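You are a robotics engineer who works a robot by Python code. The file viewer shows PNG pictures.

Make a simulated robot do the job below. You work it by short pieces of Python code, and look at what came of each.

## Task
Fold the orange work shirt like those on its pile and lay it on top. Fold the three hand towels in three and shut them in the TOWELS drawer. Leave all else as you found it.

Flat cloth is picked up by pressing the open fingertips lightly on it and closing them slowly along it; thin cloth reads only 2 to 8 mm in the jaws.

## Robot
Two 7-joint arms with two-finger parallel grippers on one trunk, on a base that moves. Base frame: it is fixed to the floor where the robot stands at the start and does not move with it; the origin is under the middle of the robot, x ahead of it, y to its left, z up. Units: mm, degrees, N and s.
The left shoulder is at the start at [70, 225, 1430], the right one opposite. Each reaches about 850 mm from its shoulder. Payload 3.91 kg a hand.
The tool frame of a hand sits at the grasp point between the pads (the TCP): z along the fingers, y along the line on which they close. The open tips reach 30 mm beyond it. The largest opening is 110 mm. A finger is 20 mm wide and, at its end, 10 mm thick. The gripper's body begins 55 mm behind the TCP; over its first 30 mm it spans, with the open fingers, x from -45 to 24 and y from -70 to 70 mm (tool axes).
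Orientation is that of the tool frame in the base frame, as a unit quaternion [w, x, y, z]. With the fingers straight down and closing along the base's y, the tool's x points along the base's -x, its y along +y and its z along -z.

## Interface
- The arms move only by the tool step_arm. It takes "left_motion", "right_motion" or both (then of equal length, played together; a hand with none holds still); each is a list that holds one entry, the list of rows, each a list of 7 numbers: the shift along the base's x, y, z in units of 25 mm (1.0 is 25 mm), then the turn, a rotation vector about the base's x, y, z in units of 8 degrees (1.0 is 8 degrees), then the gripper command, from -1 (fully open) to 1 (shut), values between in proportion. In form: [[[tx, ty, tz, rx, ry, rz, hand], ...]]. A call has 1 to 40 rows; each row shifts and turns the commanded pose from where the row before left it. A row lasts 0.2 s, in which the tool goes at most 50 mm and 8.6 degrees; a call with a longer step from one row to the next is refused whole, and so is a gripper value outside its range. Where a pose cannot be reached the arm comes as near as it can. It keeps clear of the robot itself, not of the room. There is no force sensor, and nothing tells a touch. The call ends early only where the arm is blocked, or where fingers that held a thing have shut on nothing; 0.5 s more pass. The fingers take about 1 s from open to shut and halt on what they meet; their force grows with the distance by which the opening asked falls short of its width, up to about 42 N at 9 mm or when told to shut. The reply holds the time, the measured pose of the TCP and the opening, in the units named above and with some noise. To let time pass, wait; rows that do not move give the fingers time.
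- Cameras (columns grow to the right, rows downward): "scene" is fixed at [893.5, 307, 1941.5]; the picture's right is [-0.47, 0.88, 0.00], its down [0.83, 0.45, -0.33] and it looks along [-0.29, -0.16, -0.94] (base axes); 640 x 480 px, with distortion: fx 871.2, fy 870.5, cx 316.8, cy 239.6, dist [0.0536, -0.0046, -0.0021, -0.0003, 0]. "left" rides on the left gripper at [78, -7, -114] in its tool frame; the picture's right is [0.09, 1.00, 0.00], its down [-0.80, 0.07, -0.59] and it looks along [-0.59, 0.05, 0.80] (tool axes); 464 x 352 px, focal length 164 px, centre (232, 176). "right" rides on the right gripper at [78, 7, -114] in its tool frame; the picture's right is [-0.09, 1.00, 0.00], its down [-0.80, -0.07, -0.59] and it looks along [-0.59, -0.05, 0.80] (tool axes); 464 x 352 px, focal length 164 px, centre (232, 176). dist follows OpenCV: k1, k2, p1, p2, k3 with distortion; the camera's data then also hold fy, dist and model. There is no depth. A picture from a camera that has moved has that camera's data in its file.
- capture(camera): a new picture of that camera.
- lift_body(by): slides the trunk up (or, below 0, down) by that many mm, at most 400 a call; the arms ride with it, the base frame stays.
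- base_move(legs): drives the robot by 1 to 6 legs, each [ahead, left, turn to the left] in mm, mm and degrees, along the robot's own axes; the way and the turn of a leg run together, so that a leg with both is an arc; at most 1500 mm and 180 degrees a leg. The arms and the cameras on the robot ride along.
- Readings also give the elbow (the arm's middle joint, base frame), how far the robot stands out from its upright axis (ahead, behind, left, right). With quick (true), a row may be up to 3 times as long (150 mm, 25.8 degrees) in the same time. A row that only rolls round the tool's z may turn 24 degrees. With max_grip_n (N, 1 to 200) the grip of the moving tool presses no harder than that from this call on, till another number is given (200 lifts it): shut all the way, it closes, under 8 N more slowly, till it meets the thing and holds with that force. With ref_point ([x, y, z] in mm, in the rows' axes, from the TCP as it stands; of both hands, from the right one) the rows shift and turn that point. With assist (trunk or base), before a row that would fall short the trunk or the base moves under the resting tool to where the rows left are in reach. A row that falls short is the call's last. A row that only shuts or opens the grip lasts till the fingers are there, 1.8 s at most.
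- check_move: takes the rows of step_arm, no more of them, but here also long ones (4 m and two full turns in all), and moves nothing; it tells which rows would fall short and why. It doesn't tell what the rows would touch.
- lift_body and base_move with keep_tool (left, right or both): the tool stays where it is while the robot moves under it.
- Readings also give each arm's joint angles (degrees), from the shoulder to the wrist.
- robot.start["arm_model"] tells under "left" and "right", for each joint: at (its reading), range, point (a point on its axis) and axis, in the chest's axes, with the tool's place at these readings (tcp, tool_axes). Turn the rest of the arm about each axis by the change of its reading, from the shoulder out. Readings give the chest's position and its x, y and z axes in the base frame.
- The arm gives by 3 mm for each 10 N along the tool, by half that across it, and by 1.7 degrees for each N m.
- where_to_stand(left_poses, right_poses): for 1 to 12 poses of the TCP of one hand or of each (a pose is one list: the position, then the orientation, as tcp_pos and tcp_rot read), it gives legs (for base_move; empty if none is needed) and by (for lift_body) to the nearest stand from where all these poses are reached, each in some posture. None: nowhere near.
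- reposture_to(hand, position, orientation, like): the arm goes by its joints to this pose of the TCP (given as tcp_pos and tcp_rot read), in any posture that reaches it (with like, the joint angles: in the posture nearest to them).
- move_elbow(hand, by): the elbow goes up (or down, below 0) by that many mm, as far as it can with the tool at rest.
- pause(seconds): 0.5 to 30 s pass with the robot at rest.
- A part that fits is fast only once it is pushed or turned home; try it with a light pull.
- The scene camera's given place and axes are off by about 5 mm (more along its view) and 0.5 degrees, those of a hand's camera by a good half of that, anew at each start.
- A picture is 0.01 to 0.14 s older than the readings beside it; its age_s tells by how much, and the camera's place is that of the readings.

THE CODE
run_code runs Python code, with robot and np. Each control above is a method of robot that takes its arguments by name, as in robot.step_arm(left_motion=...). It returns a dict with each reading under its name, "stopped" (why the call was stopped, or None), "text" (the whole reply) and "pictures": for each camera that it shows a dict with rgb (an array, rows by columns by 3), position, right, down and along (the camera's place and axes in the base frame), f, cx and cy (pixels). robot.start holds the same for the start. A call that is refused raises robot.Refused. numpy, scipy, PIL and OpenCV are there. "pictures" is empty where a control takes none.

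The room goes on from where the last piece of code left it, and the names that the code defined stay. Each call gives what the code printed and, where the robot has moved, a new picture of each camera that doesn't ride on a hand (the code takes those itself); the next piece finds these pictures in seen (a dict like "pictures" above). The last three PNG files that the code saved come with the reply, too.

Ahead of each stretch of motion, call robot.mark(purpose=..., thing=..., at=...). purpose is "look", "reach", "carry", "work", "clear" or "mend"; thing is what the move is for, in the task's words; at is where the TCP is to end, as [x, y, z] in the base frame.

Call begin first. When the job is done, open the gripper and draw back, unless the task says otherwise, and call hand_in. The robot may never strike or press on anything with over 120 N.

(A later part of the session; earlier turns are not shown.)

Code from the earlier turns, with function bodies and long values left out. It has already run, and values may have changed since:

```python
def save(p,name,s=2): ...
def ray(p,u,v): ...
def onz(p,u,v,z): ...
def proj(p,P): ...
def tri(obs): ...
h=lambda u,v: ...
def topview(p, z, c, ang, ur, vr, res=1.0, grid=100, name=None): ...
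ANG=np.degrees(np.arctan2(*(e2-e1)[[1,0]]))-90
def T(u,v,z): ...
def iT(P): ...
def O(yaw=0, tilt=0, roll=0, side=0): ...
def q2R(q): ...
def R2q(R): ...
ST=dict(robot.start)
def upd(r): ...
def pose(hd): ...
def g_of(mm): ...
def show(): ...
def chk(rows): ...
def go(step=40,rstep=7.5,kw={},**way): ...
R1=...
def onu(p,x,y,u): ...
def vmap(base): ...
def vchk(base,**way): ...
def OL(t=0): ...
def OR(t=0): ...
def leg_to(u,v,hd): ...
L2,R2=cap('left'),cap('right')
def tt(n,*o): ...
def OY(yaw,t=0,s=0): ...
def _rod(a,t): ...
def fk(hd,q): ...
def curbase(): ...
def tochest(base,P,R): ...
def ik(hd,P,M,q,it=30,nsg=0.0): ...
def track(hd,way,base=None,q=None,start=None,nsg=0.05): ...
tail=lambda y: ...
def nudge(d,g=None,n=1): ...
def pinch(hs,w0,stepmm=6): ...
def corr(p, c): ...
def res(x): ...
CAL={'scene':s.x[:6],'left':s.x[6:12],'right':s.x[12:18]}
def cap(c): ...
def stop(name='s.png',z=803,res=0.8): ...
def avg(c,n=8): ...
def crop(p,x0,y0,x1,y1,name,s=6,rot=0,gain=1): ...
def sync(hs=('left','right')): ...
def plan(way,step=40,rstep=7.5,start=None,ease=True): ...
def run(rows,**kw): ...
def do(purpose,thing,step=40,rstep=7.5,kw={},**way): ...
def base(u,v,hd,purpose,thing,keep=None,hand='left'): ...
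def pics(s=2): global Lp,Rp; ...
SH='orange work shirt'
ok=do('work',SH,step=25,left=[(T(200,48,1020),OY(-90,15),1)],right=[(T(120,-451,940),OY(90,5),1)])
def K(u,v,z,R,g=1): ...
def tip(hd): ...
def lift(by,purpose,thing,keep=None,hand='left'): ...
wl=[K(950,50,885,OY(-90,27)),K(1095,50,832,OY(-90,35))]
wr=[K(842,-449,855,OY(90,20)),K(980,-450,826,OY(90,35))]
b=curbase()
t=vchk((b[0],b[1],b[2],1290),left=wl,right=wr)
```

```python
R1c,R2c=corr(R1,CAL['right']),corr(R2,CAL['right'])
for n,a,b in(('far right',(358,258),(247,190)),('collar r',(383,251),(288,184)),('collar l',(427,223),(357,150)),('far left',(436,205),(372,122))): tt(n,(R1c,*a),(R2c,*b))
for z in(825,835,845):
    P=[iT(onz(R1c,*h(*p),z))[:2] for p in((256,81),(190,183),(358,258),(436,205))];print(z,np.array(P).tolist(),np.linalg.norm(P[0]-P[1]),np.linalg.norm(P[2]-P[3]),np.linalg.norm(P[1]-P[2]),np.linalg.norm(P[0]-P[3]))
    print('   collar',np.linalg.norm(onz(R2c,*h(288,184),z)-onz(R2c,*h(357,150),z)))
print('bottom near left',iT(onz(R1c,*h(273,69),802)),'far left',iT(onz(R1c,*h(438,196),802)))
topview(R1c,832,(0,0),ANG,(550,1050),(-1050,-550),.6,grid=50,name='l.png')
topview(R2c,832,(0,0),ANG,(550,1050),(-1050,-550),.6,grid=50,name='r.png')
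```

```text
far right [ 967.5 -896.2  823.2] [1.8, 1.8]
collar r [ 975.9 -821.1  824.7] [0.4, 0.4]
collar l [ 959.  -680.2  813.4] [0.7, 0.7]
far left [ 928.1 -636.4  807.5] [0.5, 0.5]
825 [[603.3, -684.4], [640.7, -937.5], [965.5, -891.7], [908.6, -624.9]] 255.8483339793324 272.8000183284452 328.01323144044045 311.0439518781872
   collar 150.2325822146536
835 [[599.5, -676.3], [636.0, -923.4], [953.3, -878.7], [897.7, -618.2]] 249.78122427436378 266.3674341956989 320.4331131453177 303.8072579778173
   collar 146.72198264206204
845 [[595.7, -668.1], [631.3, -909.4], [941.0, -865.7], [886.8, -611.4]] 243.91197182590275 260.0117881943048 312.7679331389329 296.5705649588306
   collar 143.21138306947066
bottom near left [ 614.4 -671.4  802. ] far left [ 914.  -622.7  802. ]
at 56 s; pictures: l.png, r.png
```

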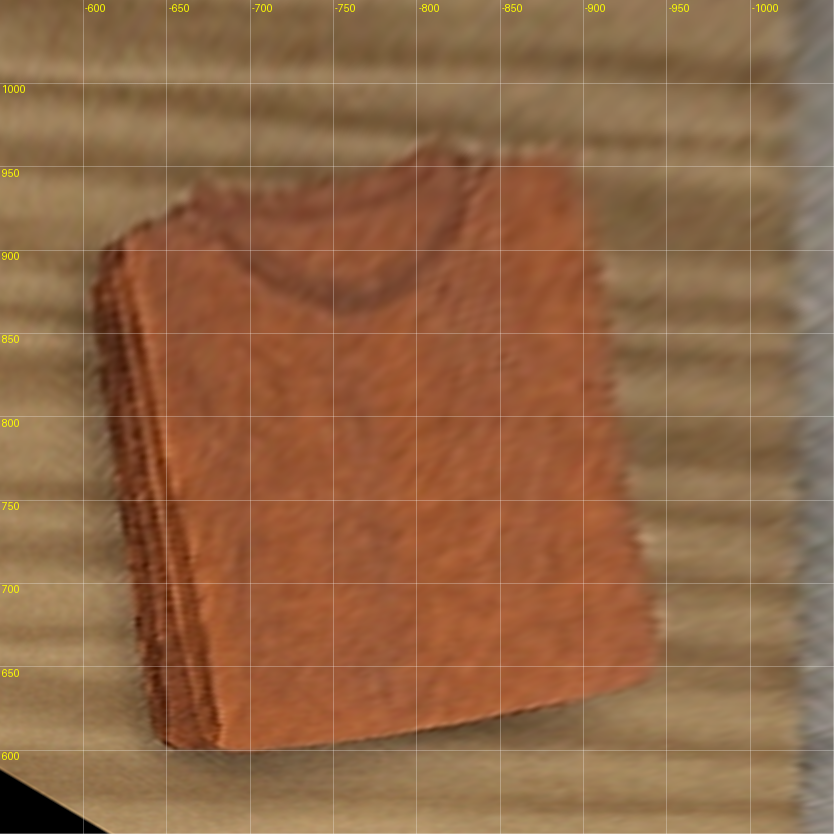

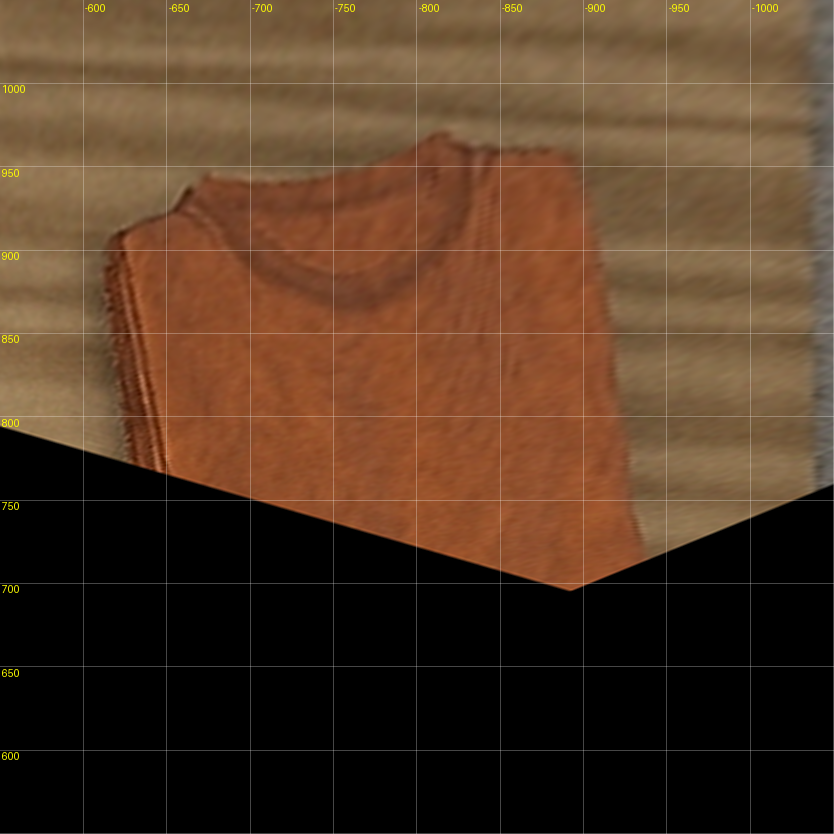

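```python
wl=[K(1055,49,905,OY(-90,32)),K(1003,48,936,OY(-90,29)),K(945,47,947,OY(-90,25)),K(888,46,936,OY(-90,20)),K(838,45,905,OY(-90,14)),K(797,44,848,OY(-90,5)),K(786,44,808,OY(-90,0))]
wr=[K(976,-450,838,OY(90,32)),K(966,-450,846,OY(90,29)),K(953,-451,849,OY(90,25)),K(939,-451,846,OY(90,20)),K(926,-452,838,OY(90,14)),K(913,-452,822,OY(90,5)),K(909,-452,807,OY(90,0))]
if do('work',SH,step=28,left=wl,right=wr): pics();S8=stop();print(tip('left'),tip('right'))
```

```text
left uvz [786.2  44.9 837.8] z-axis [-0.  0. -1.] y-axis [ 1.  0. -0.] open 2.6 J [2.2, 0.4, 21.5, 89.9, -18.1, -92.0, -83.4] elbow [ 428.   -5. 1037.]
right uvz [ 908.  -451.1  837.5] z-axis [-0.  0. -1.] y-axis [-1. -0.  0.] open 4.6 J [53.1, -7.9, -5.9, 16.2, -0.3, -69.4, -89.8] elbow [ 572.4 -452.3 1174.1]
t 60.1 base uv [ 290. -216.] head -9.9 chest z 1336.2 stopped None
[786.1  45.  807.8] [ 907.9 -451.   807.5]
at 60 s; pictures: scene, l.png, r.png, s.png
```

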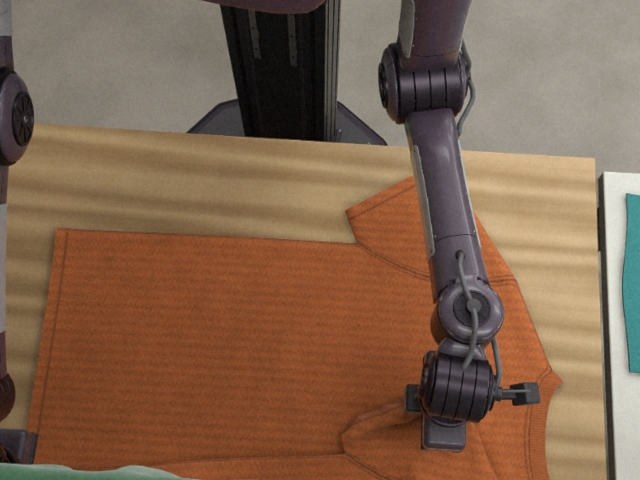

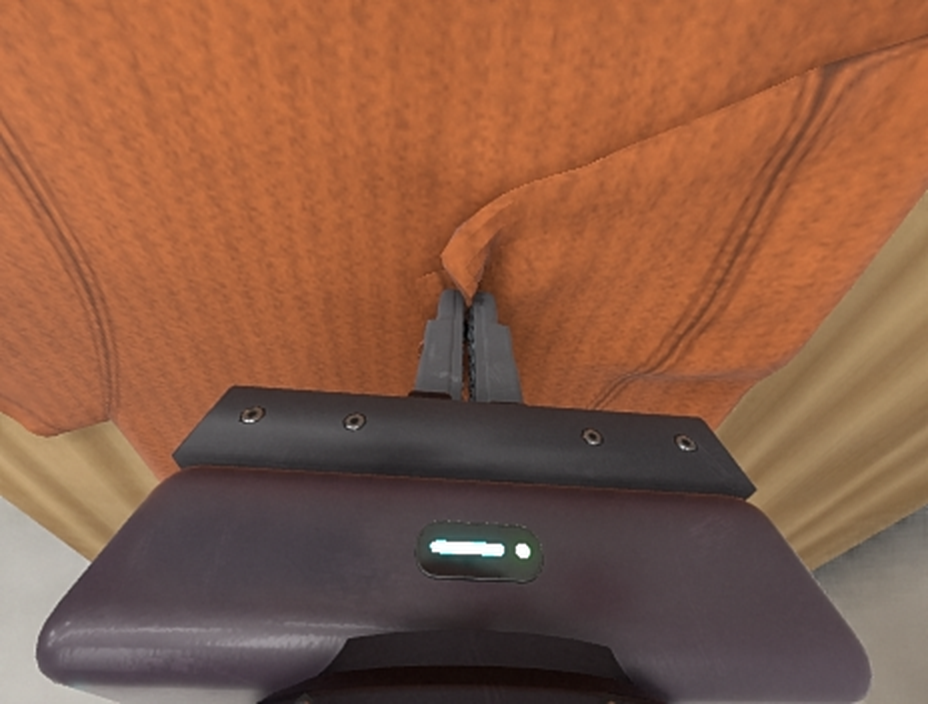

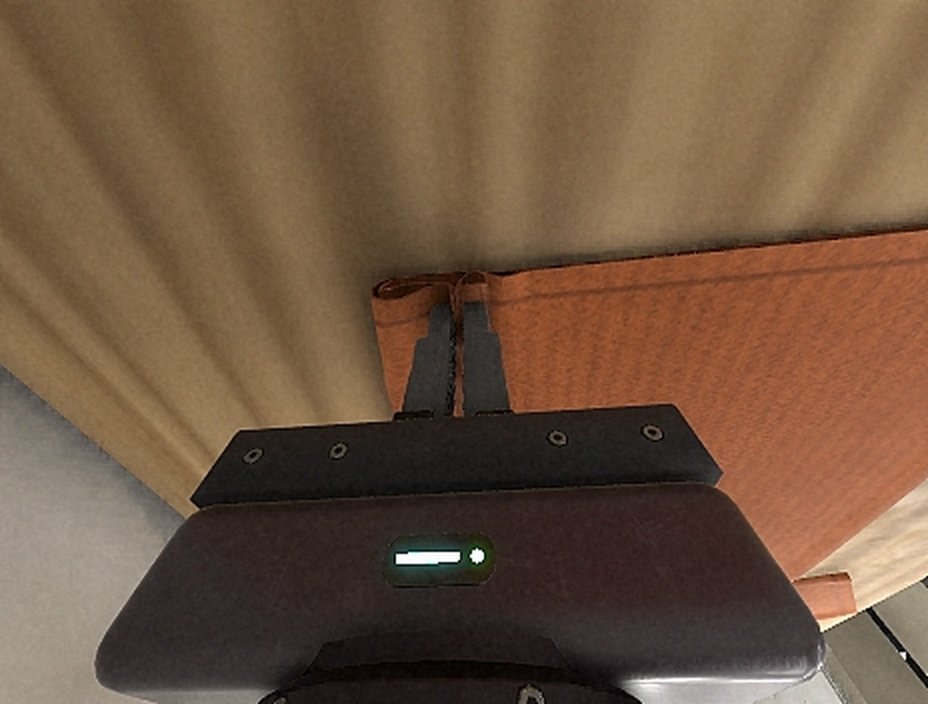

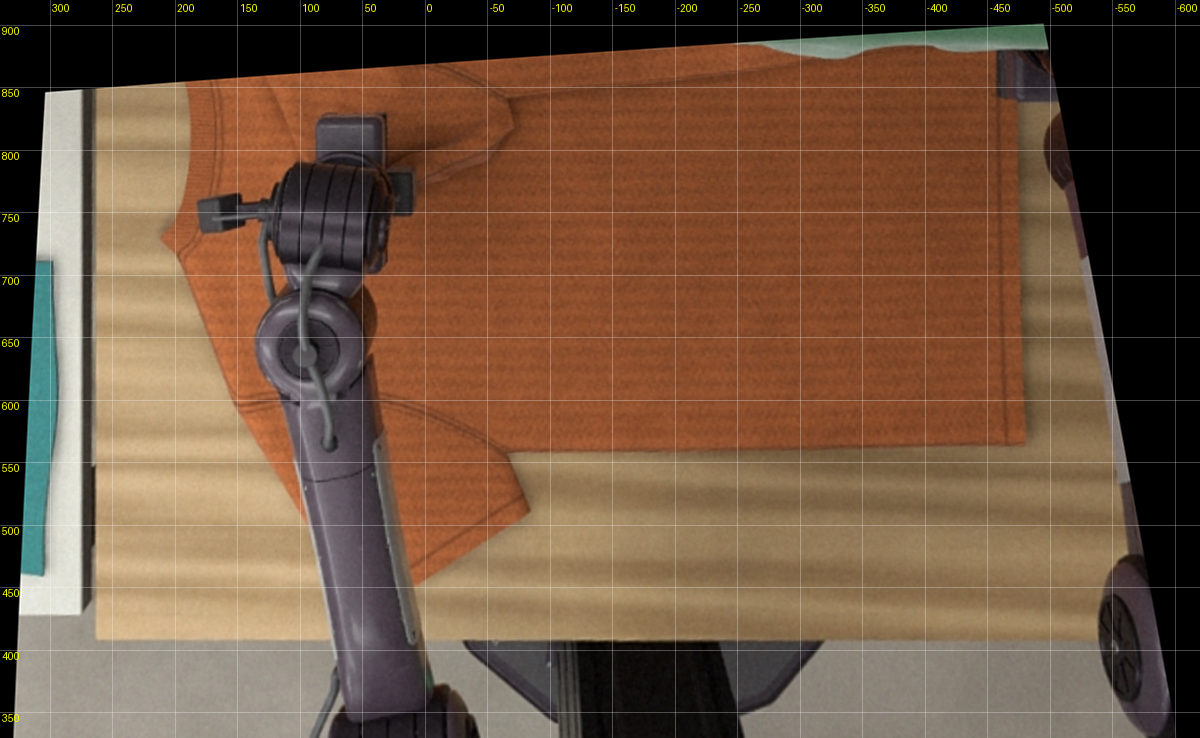

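```python
g=g_of(50)
robot.mark(purpose='clear',thing=SH,at=T(700,42,880).tolist())
def shift_rows(d,gs): 
    n=len(gs);return [list(map(float,np.array(d)/25/n))+[0,0,0,float(x)] for x in gs]
gs=[g_of(w) for w in(14,23,32,41,50)]
r1={hd:shift_rows(T(-22,0,-1),gs)+shift_rows(T(-2,0,1),[g,g]) for hd in('left','right')}
run(r1);print(ST['left_opening'],ST['right_opening'])
g=g_of(34)
do('clear',SH,step=30,left=[K(760,44,835,OY(-90),g_of(50)),K(700,42,850,OY(-90),g)],right=[K(883,-452,832,OY(90),g_of(50)),K(820,-458,850,OY(90),g)]);pics()
```

```text
50.5 49.8
left uvz [700.4  42.3 880.3] z-axis [-0.  0. -1.] y-axis [ 1. -0. -0.] open 33.7 J [-11.5, -8.3, 24.9, 112.0, -17.4, -98.4, -89.1] elbow [ 350.1  -36.6 1041. ]
right uvz [ 819.7 -457.1  880.2] z-axis [-0.01 -0.   -1.  ] y-axis [-1.   -0.    0.01] open 33.7 J [23.0, -3.5, -8.4, 70.5, -2.2, -93.8, -88.6] elbow [ 456.1 -454.6 1069. ]
t 64.3 base uv [ 289.9 -216.1] head -9.9 chest z 1336.3 stopped None
at 64 s; pictures: scene, l.png, r.png
```

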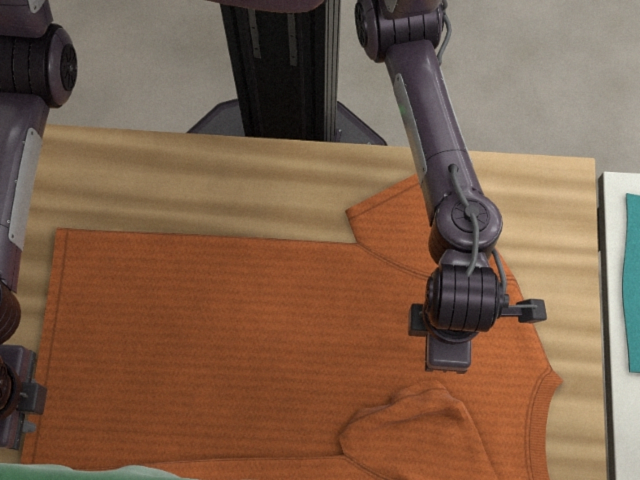

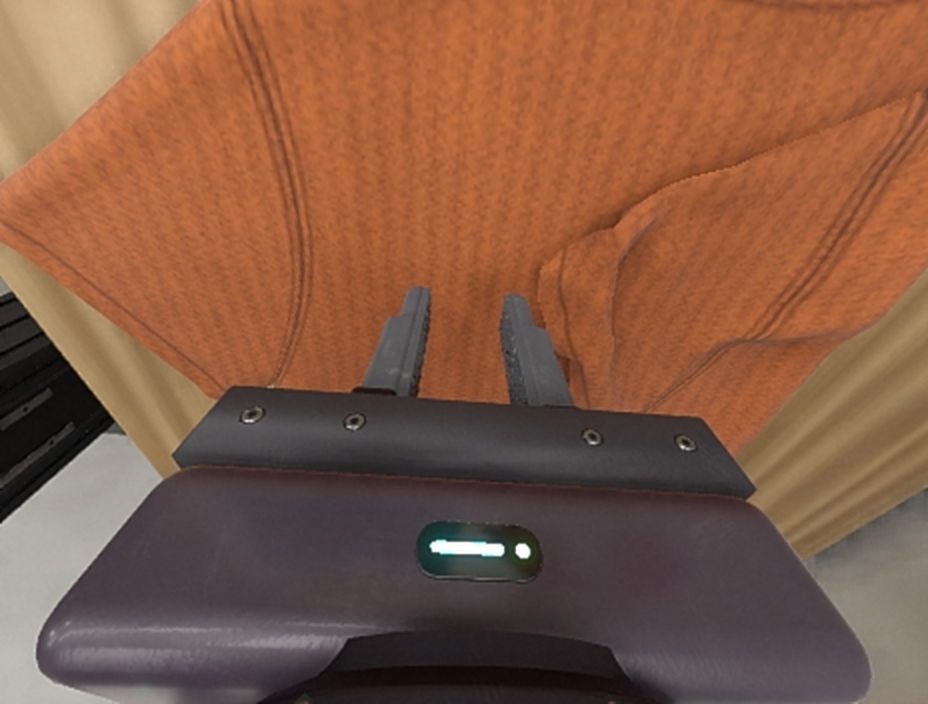

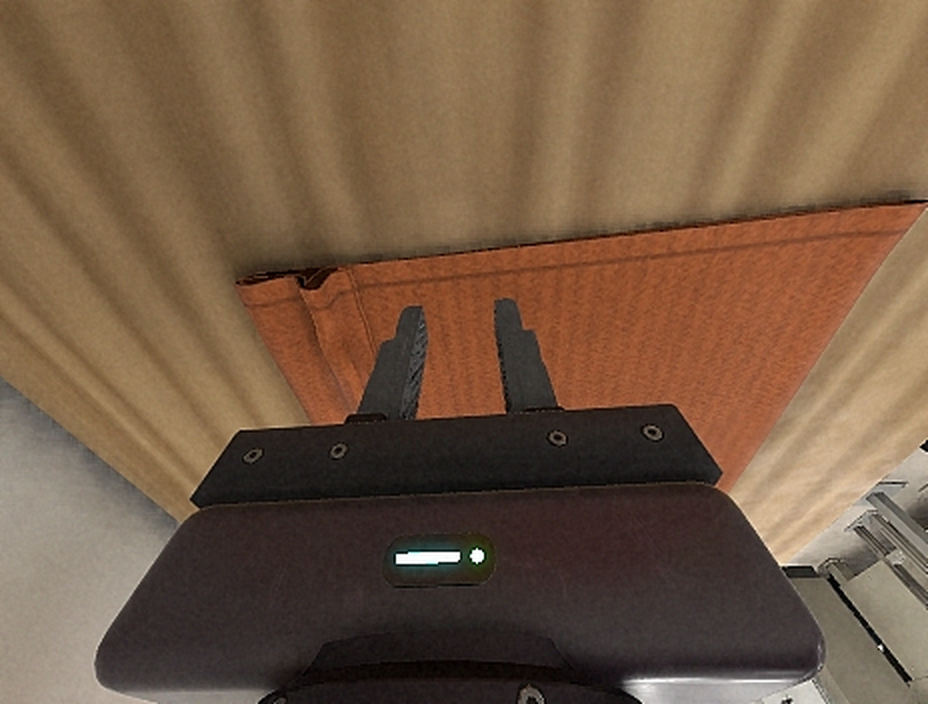

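```python
La,Ra=avg('left',6),avg('right',6)
crop(La,250,60,400,220,'l.png',6,0,1.4);crop(Ra,100,115,210,215,'r.png',9,0,1.6)
Sa=avg('scene',6);topview(Sa,805,(0,0),ANG,(400,900),(-150,250),.45,grid=50,name='s.png')
for p in((236,283),(300,286),(345,267),(355,266),(926,201)):print(iT(onz(Ra,*h(*p),805)))
for p in((540,268),(0,212),(2,186)):print(iT(onz(La,*h(*p),804)))
```

```text
[ 956.5 -467.   805. ]
[ 918.5 -461.5  805. ]
[ 887.3 -470.9  805. ]
[ 881.2 -470.9  805. ]
[ 568.2 -478.3  805. ]
[744.5  47.4 804. ]
[441.7  52.3 804. ]
[452.6  66.3 804. ]
at 64 s; pictures: l.png, r.png, s.png
```

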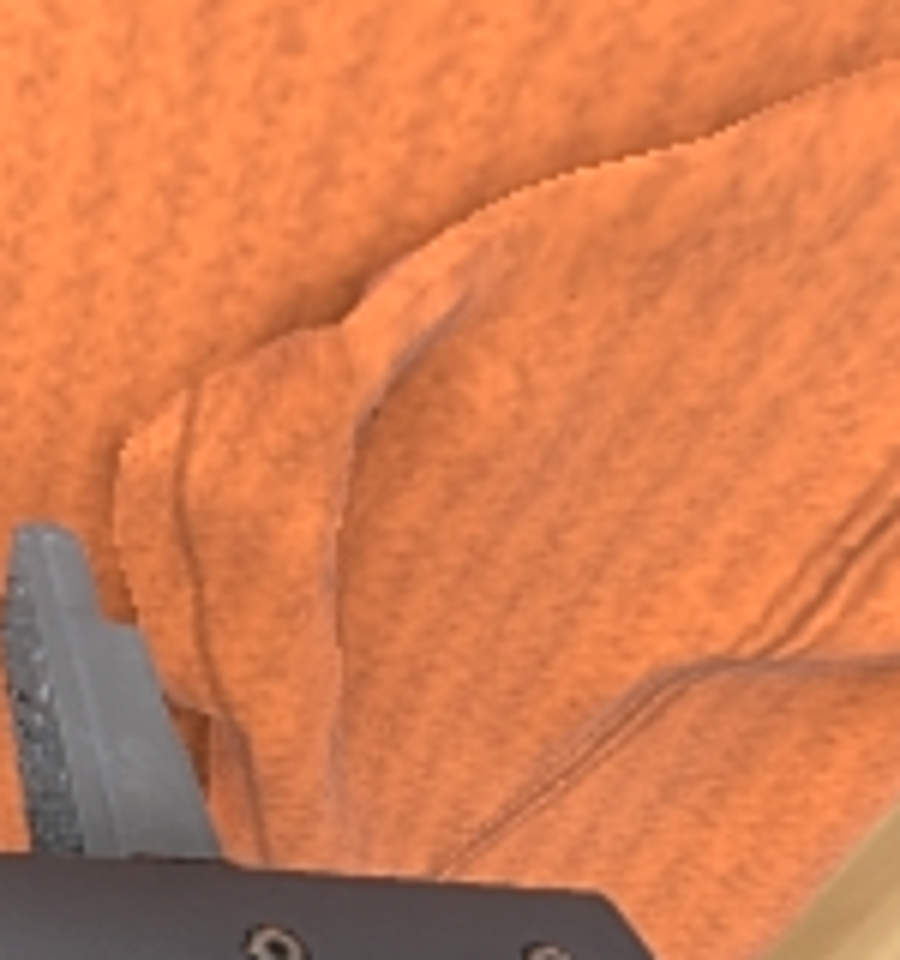

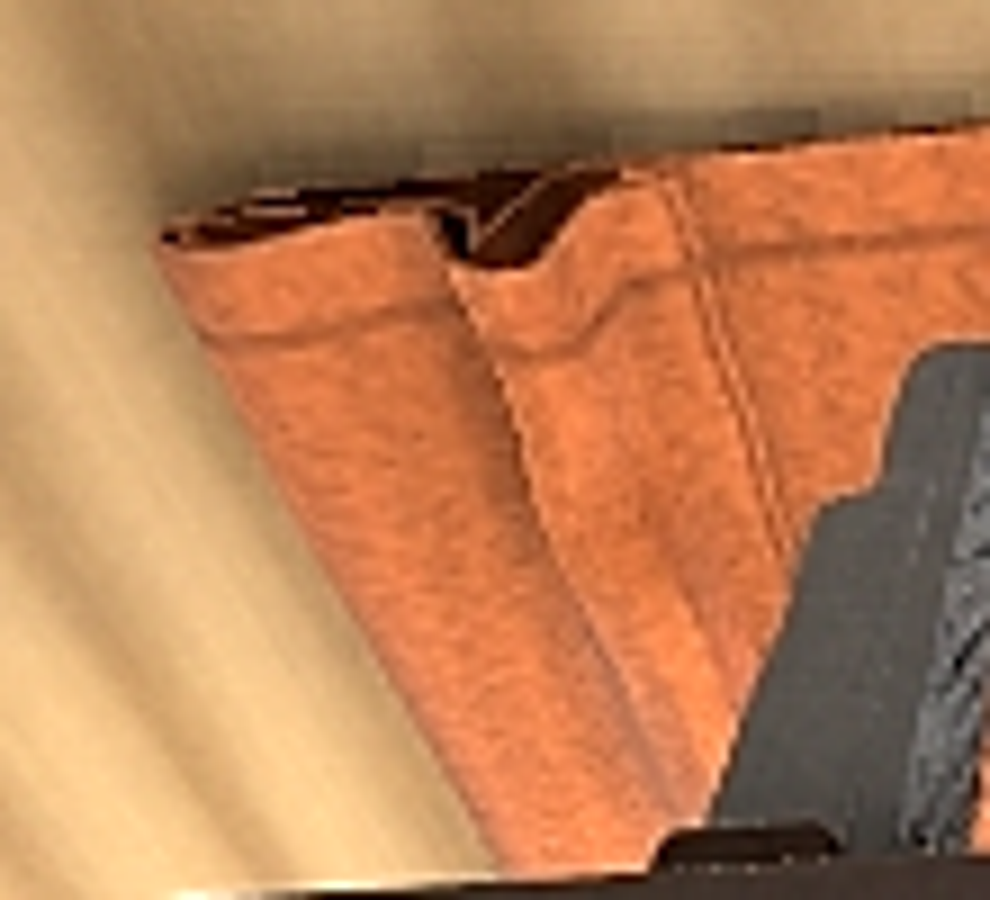

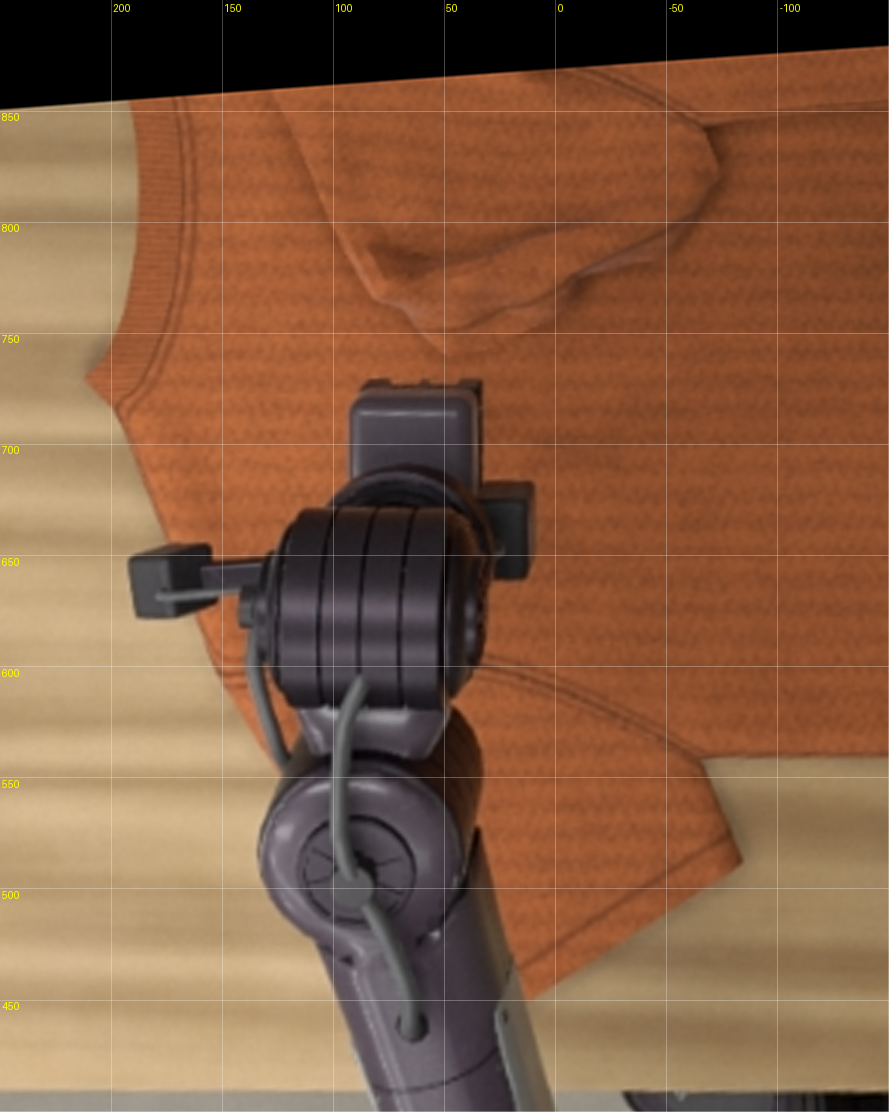

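```python
lift(70,'reach',SH)
base(70,-228,-10,'reach',SH);pics();S9=stop()
```

```text
left uvz [700.5  42.6 949.8] z-axis [-0.  0. -1.] y-axis [ 1. -0. -0.] open 33.7 J [-11.5, -8.2, 24.9, 111.9, -17.3, -98.4, -89.1] elbow [ 349.6  -35.3 1110.9]
right uvz [ 819.8 -457.5  950.2] z-axis [-0.01 -0.   -1.  ] y-axis [-1.    0.    0.01] open 33.7 J [23.0, -3.6, -9.1, 70.5, 1.4, -93.8, -91.5] elbow [ 456.6 -453.6 1139. ]
t 65.7 base uv [ 289.9 -216.1] head -9.9 chest z 1406.1 stopped None
left uvz [479.4  29.4 950.2] z-axis [-0. -0. -1.] y-axis [ 1. -0. -0.] open 33.7 J [-11.6, -8.2, 24.8, 112.0, -17.3, -98.4, -89.1] elbow [ 128.9  -47.4 1111. ]
right uvz [ 597.3 -470.9  950.3] z-axis [-0. -0. -1.] y-axis [-1.  0.  0.] open 33.7 J [23.0, -3.5, -9.1, 70.4, 1.4, -93.8, -91.6] elbow [ 234.6 -466.2 1139. ]
t 68.0 base uv [  63.  -230.2] head -9.9 chest z 1406.1 stopped None
at 68 s; pictures: scene, l.png, r.png, s.png
```

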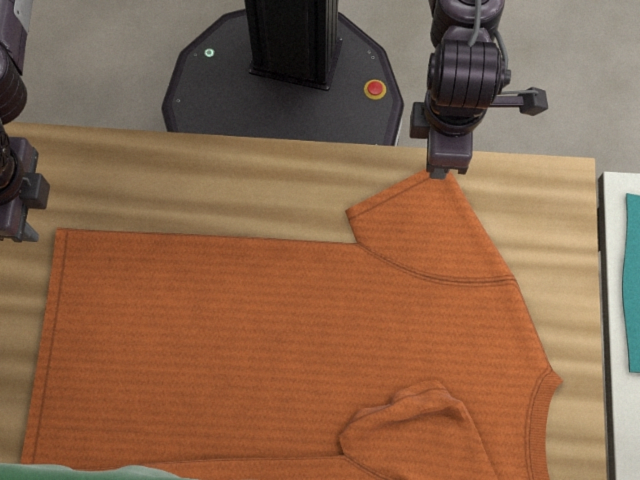

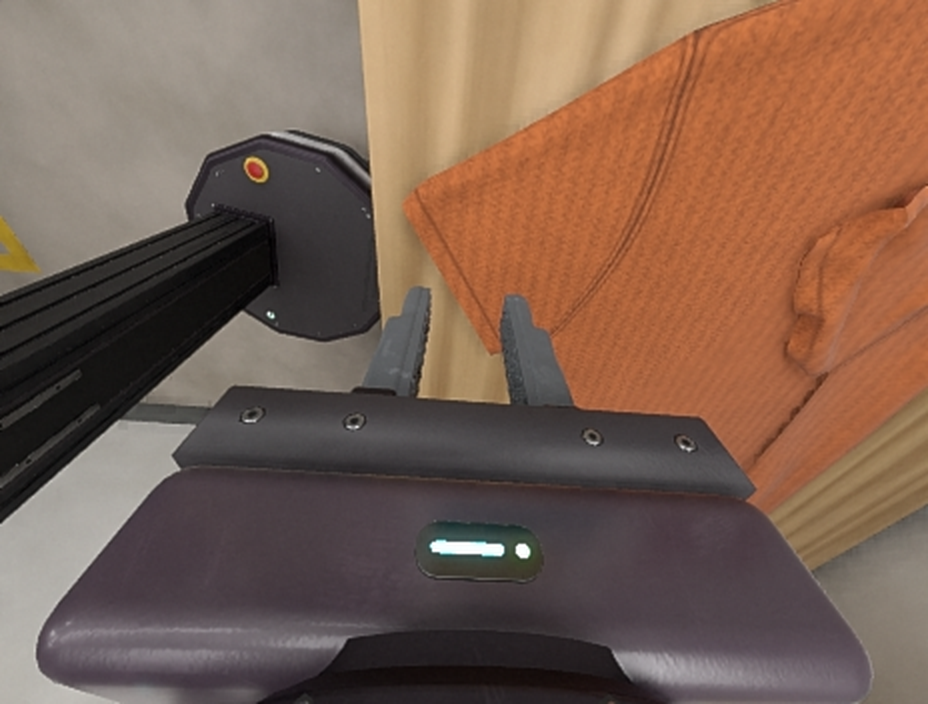

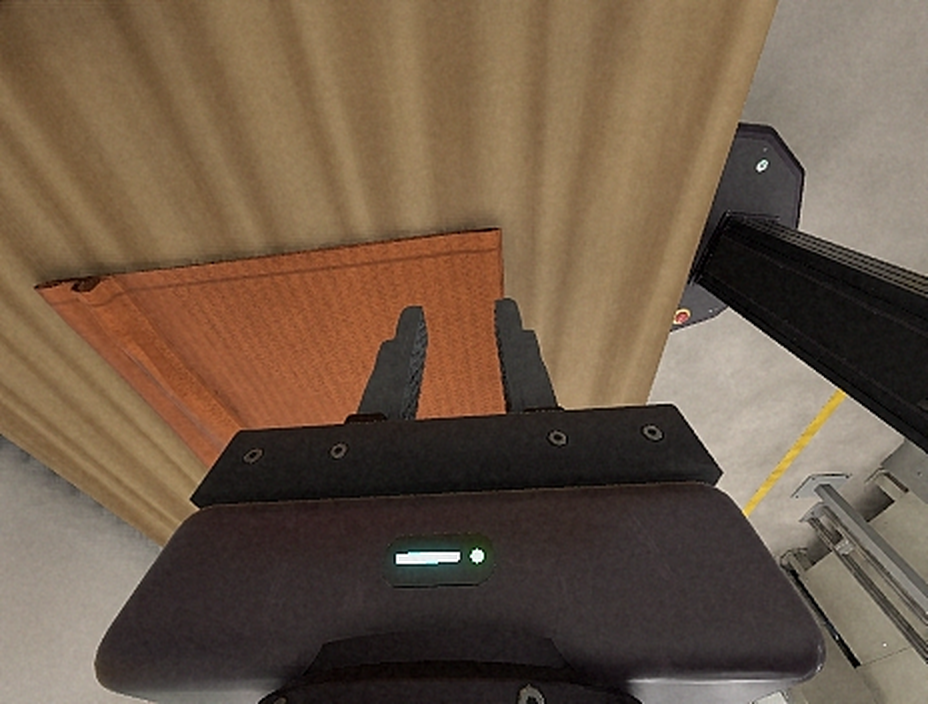

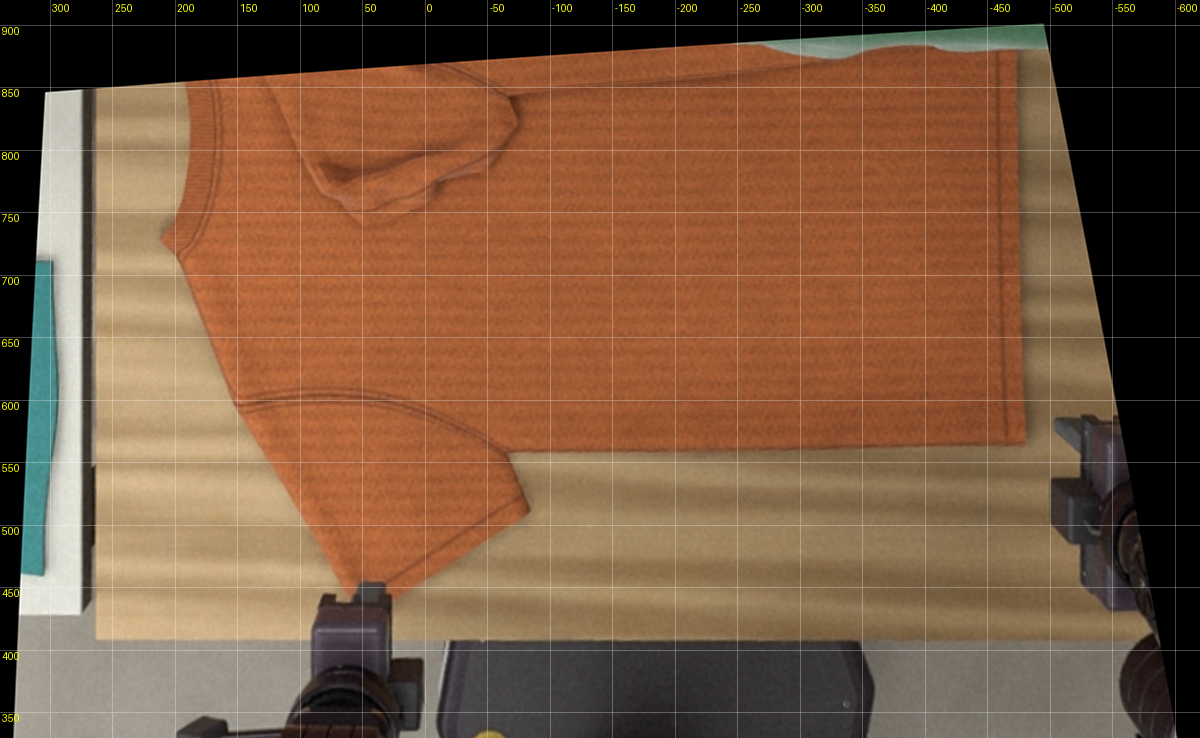

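```python
a=iT(onz(Lp,*h(403,204),803));b=iT(onz(Rp,*h(501,229),803));print(a,b,iT(onz(Lp,*h(418,188),803)))
g=g_of(34)
uL,vL,uR,vR=a[0]+31,a[1]-5,b[0]+25,b[1]+20
def pinch(hs,w0,ws=None):
    ws=ws or list(np.arange(w0-8,11,-8))
    return run({hd:[[0,0,0,0,0,0,g_of(w)] for w in ws]+[[0,0,0,0,0,0,1.]] for hd in hs})
if do('reach',SH,step=30,left=[K(uL,vL,830,OY(-90),g),K(uL,vL,800,OY(-90),g)],right=[K(uR,vR,830,OY(90),g),K(uR,vR,799.7,OY(90),g)]):
    robot.mark(purpose='work',thing=SH,at=pose('left')[0].tolist())
    pinch(['left','right'],34);show();pics()
```

```text
[430.7  47.4 803. ] [ 565.9 -477.6  803. ] [441.8  59.1 803. ]
left lag [0.4 0.9 2.5]
right lag [0.4 0.4 1.9]
left uvz [462.1  43.3 832.5] z-axis [-0.  0. -1.] y-axis [ 1. -0. -0.] open 33.7 J [-14.7, -2.6, 22.7, 93.6, -16.7, -78.4, -86.4] elbow [ 117.9  -16.  1112. ]
right uvz [ 591.3 -457.2  831.6] z-axis [ 0. -0. -1.] y-axis [-1.  0. -0.] open 33.7 J [26.3, -4.8, -10.0, 46.1, 0.2, -72.7, -89.0] elbow [ 251.  -461.6 1148. ]
t 69.5 base uv [  63.1 -230.2] head -9.9 chest z 1406.4 stopped None
left lag [1.1 0.5 2.5]
right lag [0.8 0.4 1.9]
left uvz [462.8  42.9 832.5] z-axis [ 0.01  0.   -1.  ] y-axis [ 1.   -0.    0.01] open 2.3 J [-14.9, -2.5, 22.6, 93.9, -16.6, -78.1, -86.3] elbow [ 117.   -15.6 1112. ]
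right uvz [ 591.7 -457.2  831.6] z-axis [ 0.01 -0.   -1.  ] y-axis [-1.   -0.   -0.01] open 4.0 J [26.0, -4.7, -10.0, 46.8, 0.0, -72.6, -89.1] elbow [ 249.7 -462.1 1146. ]
t 75.7 base uv [  63.1 -230.2] head -9.9 chest z 1406.2 stopped None
at 76 s; pictures: scene, l.png, r.png
```

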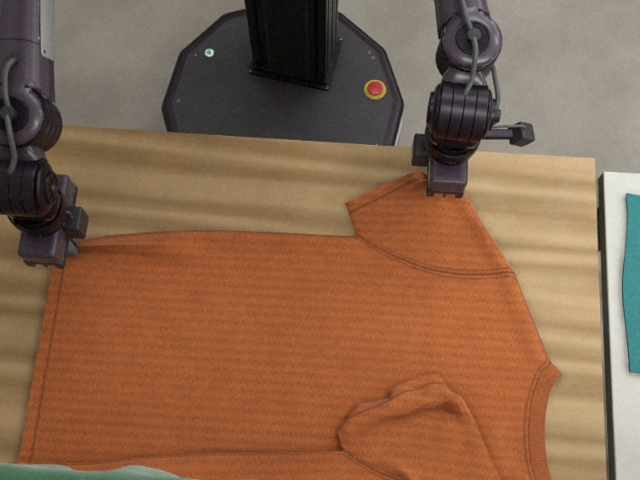

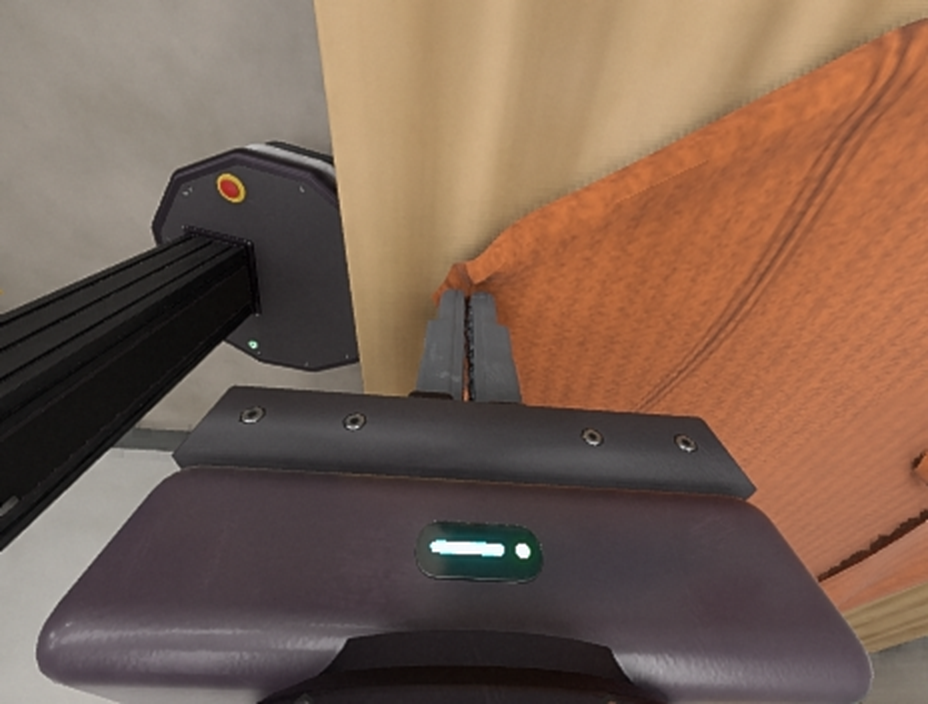

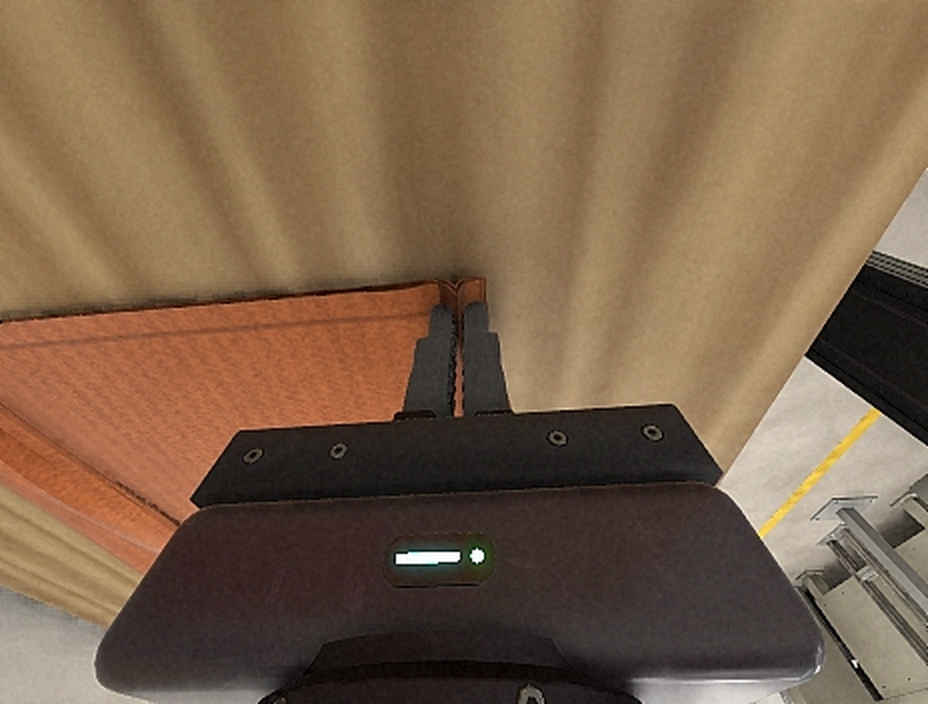

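```python
if do('work',SH,step=20,left=[K(450,43,812,OY(-90)),K(286,43,817,OY(-90))],right=[K(579,-457,810,OY(90)),K(411,-457,812,OY(90))]): pics();S10=stop()
```

```text
left uvz [285.7  43.8 845.8] z-axis [ 0.  0. -1.] y-axis [ 1. -0.  0.] open 2.0 J [-46.2, -8.5, 24.1, 114.3, -28.9, -65.6, -76.2] elbow [ -28.2  -21.3 1187. ]
right uvz [ 411.4 -457.1  842.2] z-axis [-0. -0. -1.] y-axis [-1.  0.  0.] open 4.0 J [-11.1, 2.7, -11.3, 92.5, -1.4, -81.2, -87.0] elbow [  58.3 -467.7 1108. ]
t 79.0 base uv [  63.1 -230.2] head -9.9 chest z 1406.3 stopped None
at 79 s; pictures: scene, l.png, r.png, s.png
```

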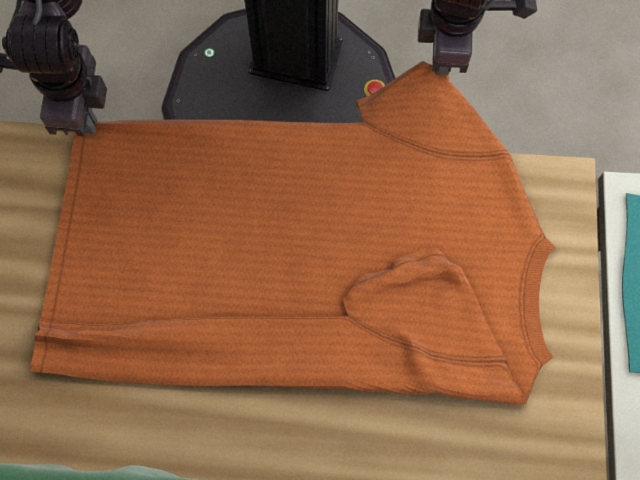

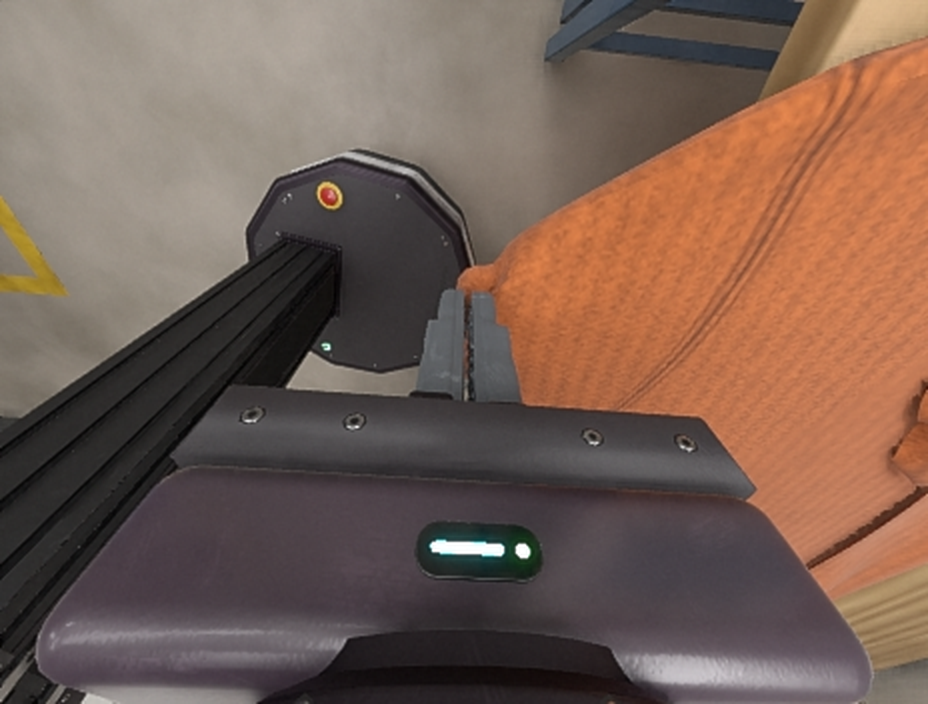

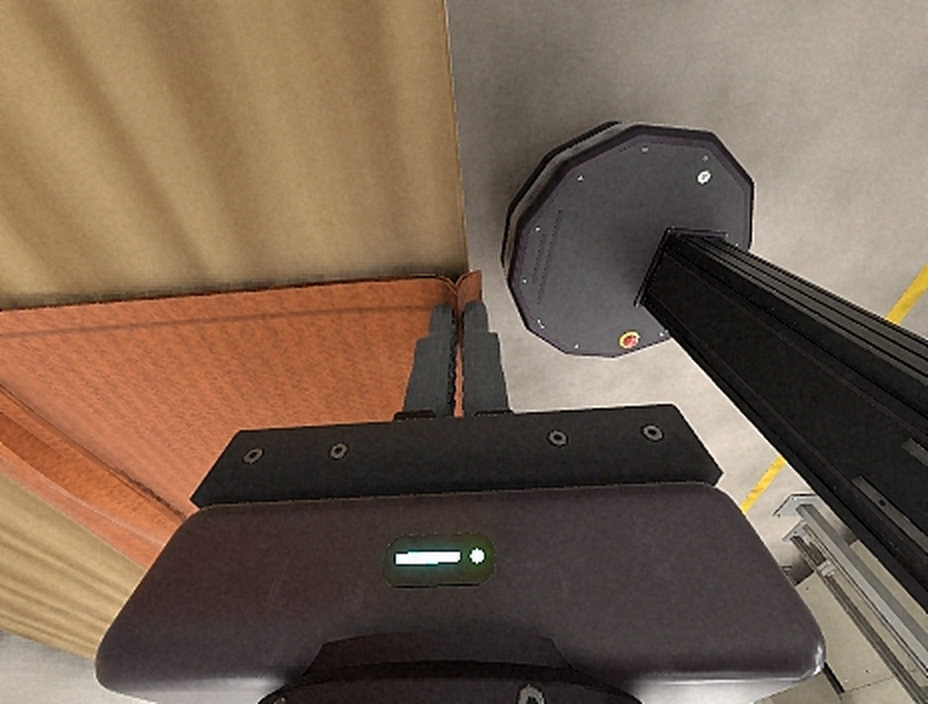

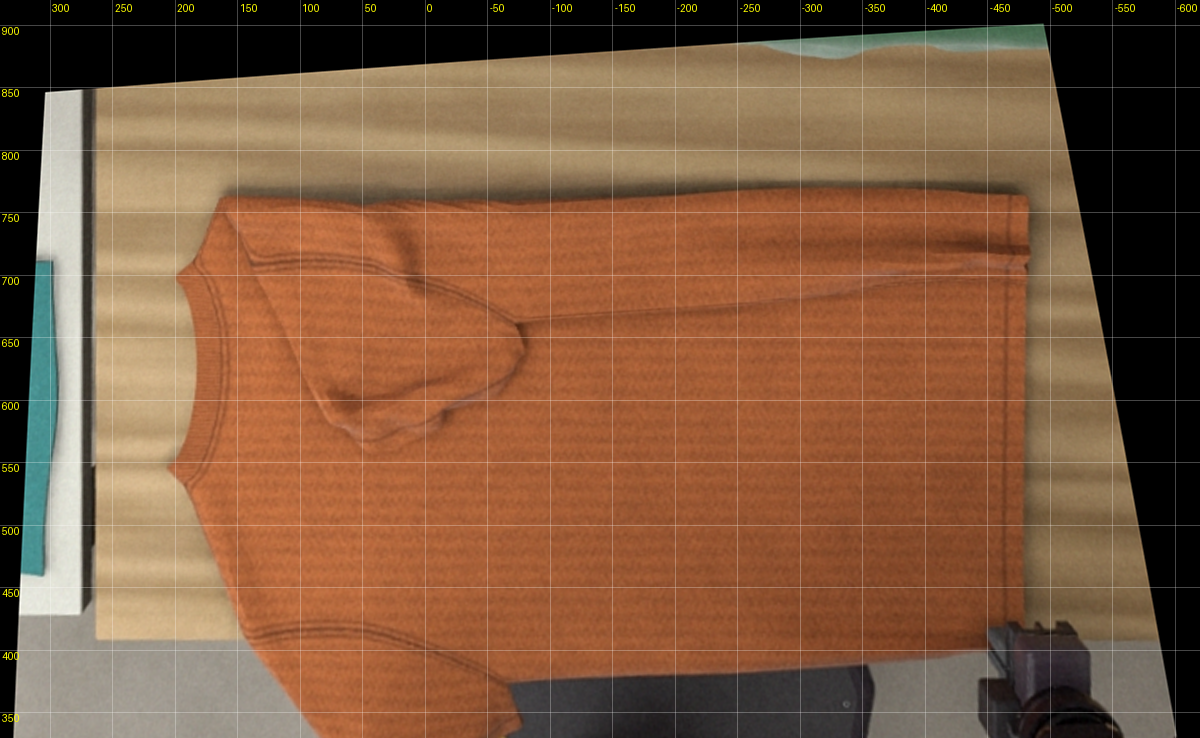

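```python
def arc(c,r,hh,angs,vs,ts,yaw,z0=803,zend=None):
    w=[K(c-r*np.cos(np.radians(a)),v,z0+hh*np.sin(np.radians(a)),OY(yaw,t)) for a,v,t in zip(angs,vs,ts)];return w
angs=[25,50,70,90,110,130,155]
def nearfold(tl,tr):
    wl=arc(480,192,178,angs,[43,43,44,44,45,45,46],[5,10,12,10,3,tl*.3,tl*.7],-90)+[K(672,46,822,OY(-90,tl))]
    wr=arc(487,75,70,angs,[-457,-457,-456,-456,-456,-455,-455],[0,0,0,-3,-8,tr*.5,tr*.8],90)+[K(561,-455,814,OY(90,tr))];return wl,wr
b=curbase()
for cz in(1406,1330,1280):
  for tl,tr in((-15,-25),(-25,-35)):
    wl,wr=nearfold(tl,tr);vchk((b[0],b[1],b[2],cz),left=wl[(0 if cz>1400 else 5):],right=wr[(0 if cz>1400 else 5):])
```

```text
(np.float64(63.1), np.float64(-230.2), np.float64(-9.854857789287507), 1406) left hand would fall short: row 8 (row 8: joint 3 at its end (1 is at the shoulder); short by 31.0 mm and 2.0 degrees; the last pose is in reach with the trunk moved by -150.0 mm; with assist the robot looks for a place from which the rows are in reach)
right hand would fall short: row 8 (row 8: the arm is stretched; short by 11.0 mm and 3.0 degrees; the last pose is in reach with the trunk moved by -150.0 mm; with assist the robot looks for a place from which the rows are in reach)
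(np.float64(63.1), np.float64(-230.2), np.float64(-9.854857789287507), 1406) left hand would fall short: row 7, 8 (row 7: joint 3 at its end (1 is at the shoulder); short by 5.0 mm and 1.0 degrees; the last pose is in reach with the trunk moved by -100.0 mm; with assist the robot looks for a place from which the rows are in reach)
right hand would fall short: row 7, 8 (row 7: the arm is stretched; short by 7.0 mm and 2.0 degrees; the last pose is in reach with the trunk moved by -150.0 mm; with assist the robot looks for a place from which the rows are in reach)
(np.float64(63.1), np.float64(-230.2), np.float64(-9.854857789287507), 1330) left hand would fall short: row 3 (row 3: joint 3 at its end (1 is at the shoulder); short by 4.0 mm and 0.0 degrees; another posture of the arm reaches the last pose; with assist the robot looks for a place from which the rows are in reach)
(np.float64(63.1), np.float64(-230.2), np.float64(-9.854857789287507), 1330) left hand would fall short: row 3 (row 3: joint 3 at its end (1 is at the shoulder); short by 49.0 mm and 6.0 degrees; the last pose is in reach with the trunk moved by -50.0 mm; with assist the robot looks for a place from which the rows are in reach)
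right hand would fall short: row 3 (row 3: the arm is stretched; short by 9.0 mm and 3.0 degrees; the last pose is in reach with the trunk moved by -50.0 mm; with assist the robot looks for a place from which the rows are in reach)
(np.float64(63.1), np.float64(-230.2), np.float64(-9.854857789287507), 1280) every row is in reach
(np.float64(63.1), np.float64(-230.2), np.float64(-9.854857789287507), 1280) left hand would fall short: row 3 (row 3: joint 3 at its end (1 is at the shoulder); short by 41.0 mm and 5.0 degrees; another posture of the arm reaches the last pose; with assist the robot looks for a place from which the rows are in reach)
right hand would fall short: row 2, 3 (row 2: joint 3, 5 at its end (1 is at the shoulder); short by 9.0 mm and 3.0 degrees; another posture of the arm reaches the last pose; with assist the robot looks for a place from which the rows are in reach)
at 79 s; pictures: scene
```

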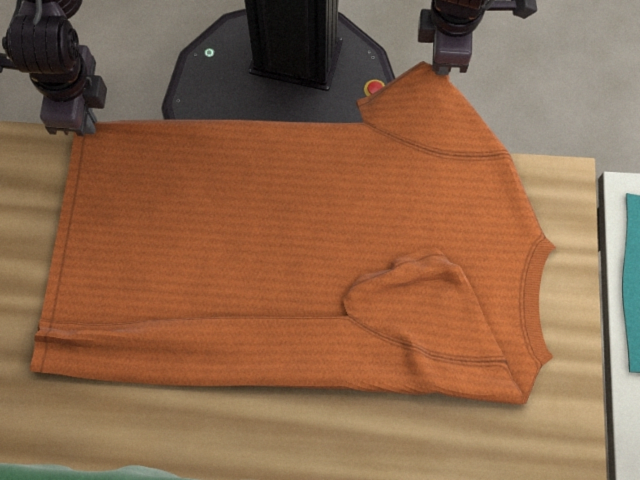

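```python
wl1=[K(306,43,878,OY(-90,5)),K(357,43,939,OY(-90,8)),K(432,44,975,OY(-90,5))];wr1=[K(416,-457,828,OY(90,0)),K(426,-457,844,OY(90,0)),K(440,-456,858,OY(90,-5))]
wl2=[K(603,45,939,OY(-90,-8)),K(654,46,878,OY(-90,-18)),K(672,46,822,OY(-90,-23))];wr2=[K(548,-456,845,OY(90,-14)),K(557,-455,829,OY(90,-23)),K(561,-455,814,OY(90,-30))]
t=vchk((b[0]+95,b[1],b[2],b[3]),left=[K(527,44,975,OY(-90,5))]+wl2,right=[K(535,-456,858,OY(90,-5))]+wr2)
if 'every row' in t and do('work',SH,step=28,left=wl1,right=wr1):
    base(b[0]+95,b[1],b[2],'work',SH)
    if do('work',SH,step=28,left=wl2,right=wr2): pics();S11=stop()
```

```text
(np.float64(158.1), np.float64(-230.2), np.float64(-9.854857789287507), 1406.3) every row is in reach
left lag [ 0.4  1.  -1.6]
right lag [ 1.1  0.5 -0.9]
left uvz [ 429.8   45.  1003.3] z-axis [ 0.08 -0.   -1.  ] y-axis [1.   0.   0.08] open 2.0 J [-6.8, 80.6, -20.7, 125.7, -68.4, -26.8, 41.5] elbow [ 239.4  267.  1349. ]
right uvz [ 443.7 -455.5  887. ] z-axis [-0.09 -0.01 -1.  ] y-axis [-1.    0.    0.09] open 4.0 J [-3.6, 0.8, -11.0, 92.3, -2.2, -93.5, -86.6] elbow [  98.5 -463.9 1107. ]
t 84.9 base uv [  63.1 -230.2] head -9.9 chest z 1407.0 stopped None
left uvz [ 525.3   44.9 1003.2] z-axis [ 0.08 -0.   -1.  ] y-axis [1.   0.   0.08] open 2.0 J [-6.9, 80.7, -20.7, 125.8, -68.3, -26.8, 41.6] elbow [ 335.2  267.6 1350. ]
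right uvz [ 539.3 -455.6  887. ] z-axis [-0.09 -0.01 -1.  ] y-axis [-1.    0.    0.09] open 4.0 J [-3.7, 0.8, -11.0, 92.4, -2.2, -93.5, -86.6] elbow [ 192.9 -463.8 1107. ]
t 86.8 base uv [ 163.  -226.7] head -9.9 chest z 1407.0 stopped None
left lag [ 1.6 -0.1 -1.5]
left uvz [685.3  45.9 848.1] z-axis [-0.39 -0.   -0.92] y-axis [ 0.92 -0.   -0.39] open 2.0 J [61.4, 16.2, -133.6, 16.9, -65.1, 44.3, 21.8] elbow [ 529.7    3.9 1256. ]
right uvz [ 575.7 -455.8  840.2] z-axis [-0.5  -0.   -0.87] y-axis [-0.87 -0.    0.5 ] open 4.0 J [23.1, -4.6, -9.2, 47.9, -1.9, -101.1, -87.7] elbow [ 331.5 -460.7 1141. ]
t 90.7 base uv [ 162.8 -226.7] head -9.9 chest z 1407.7 stopped None
at 91 s; pictures: scene, l.png, r.png, s.png
```

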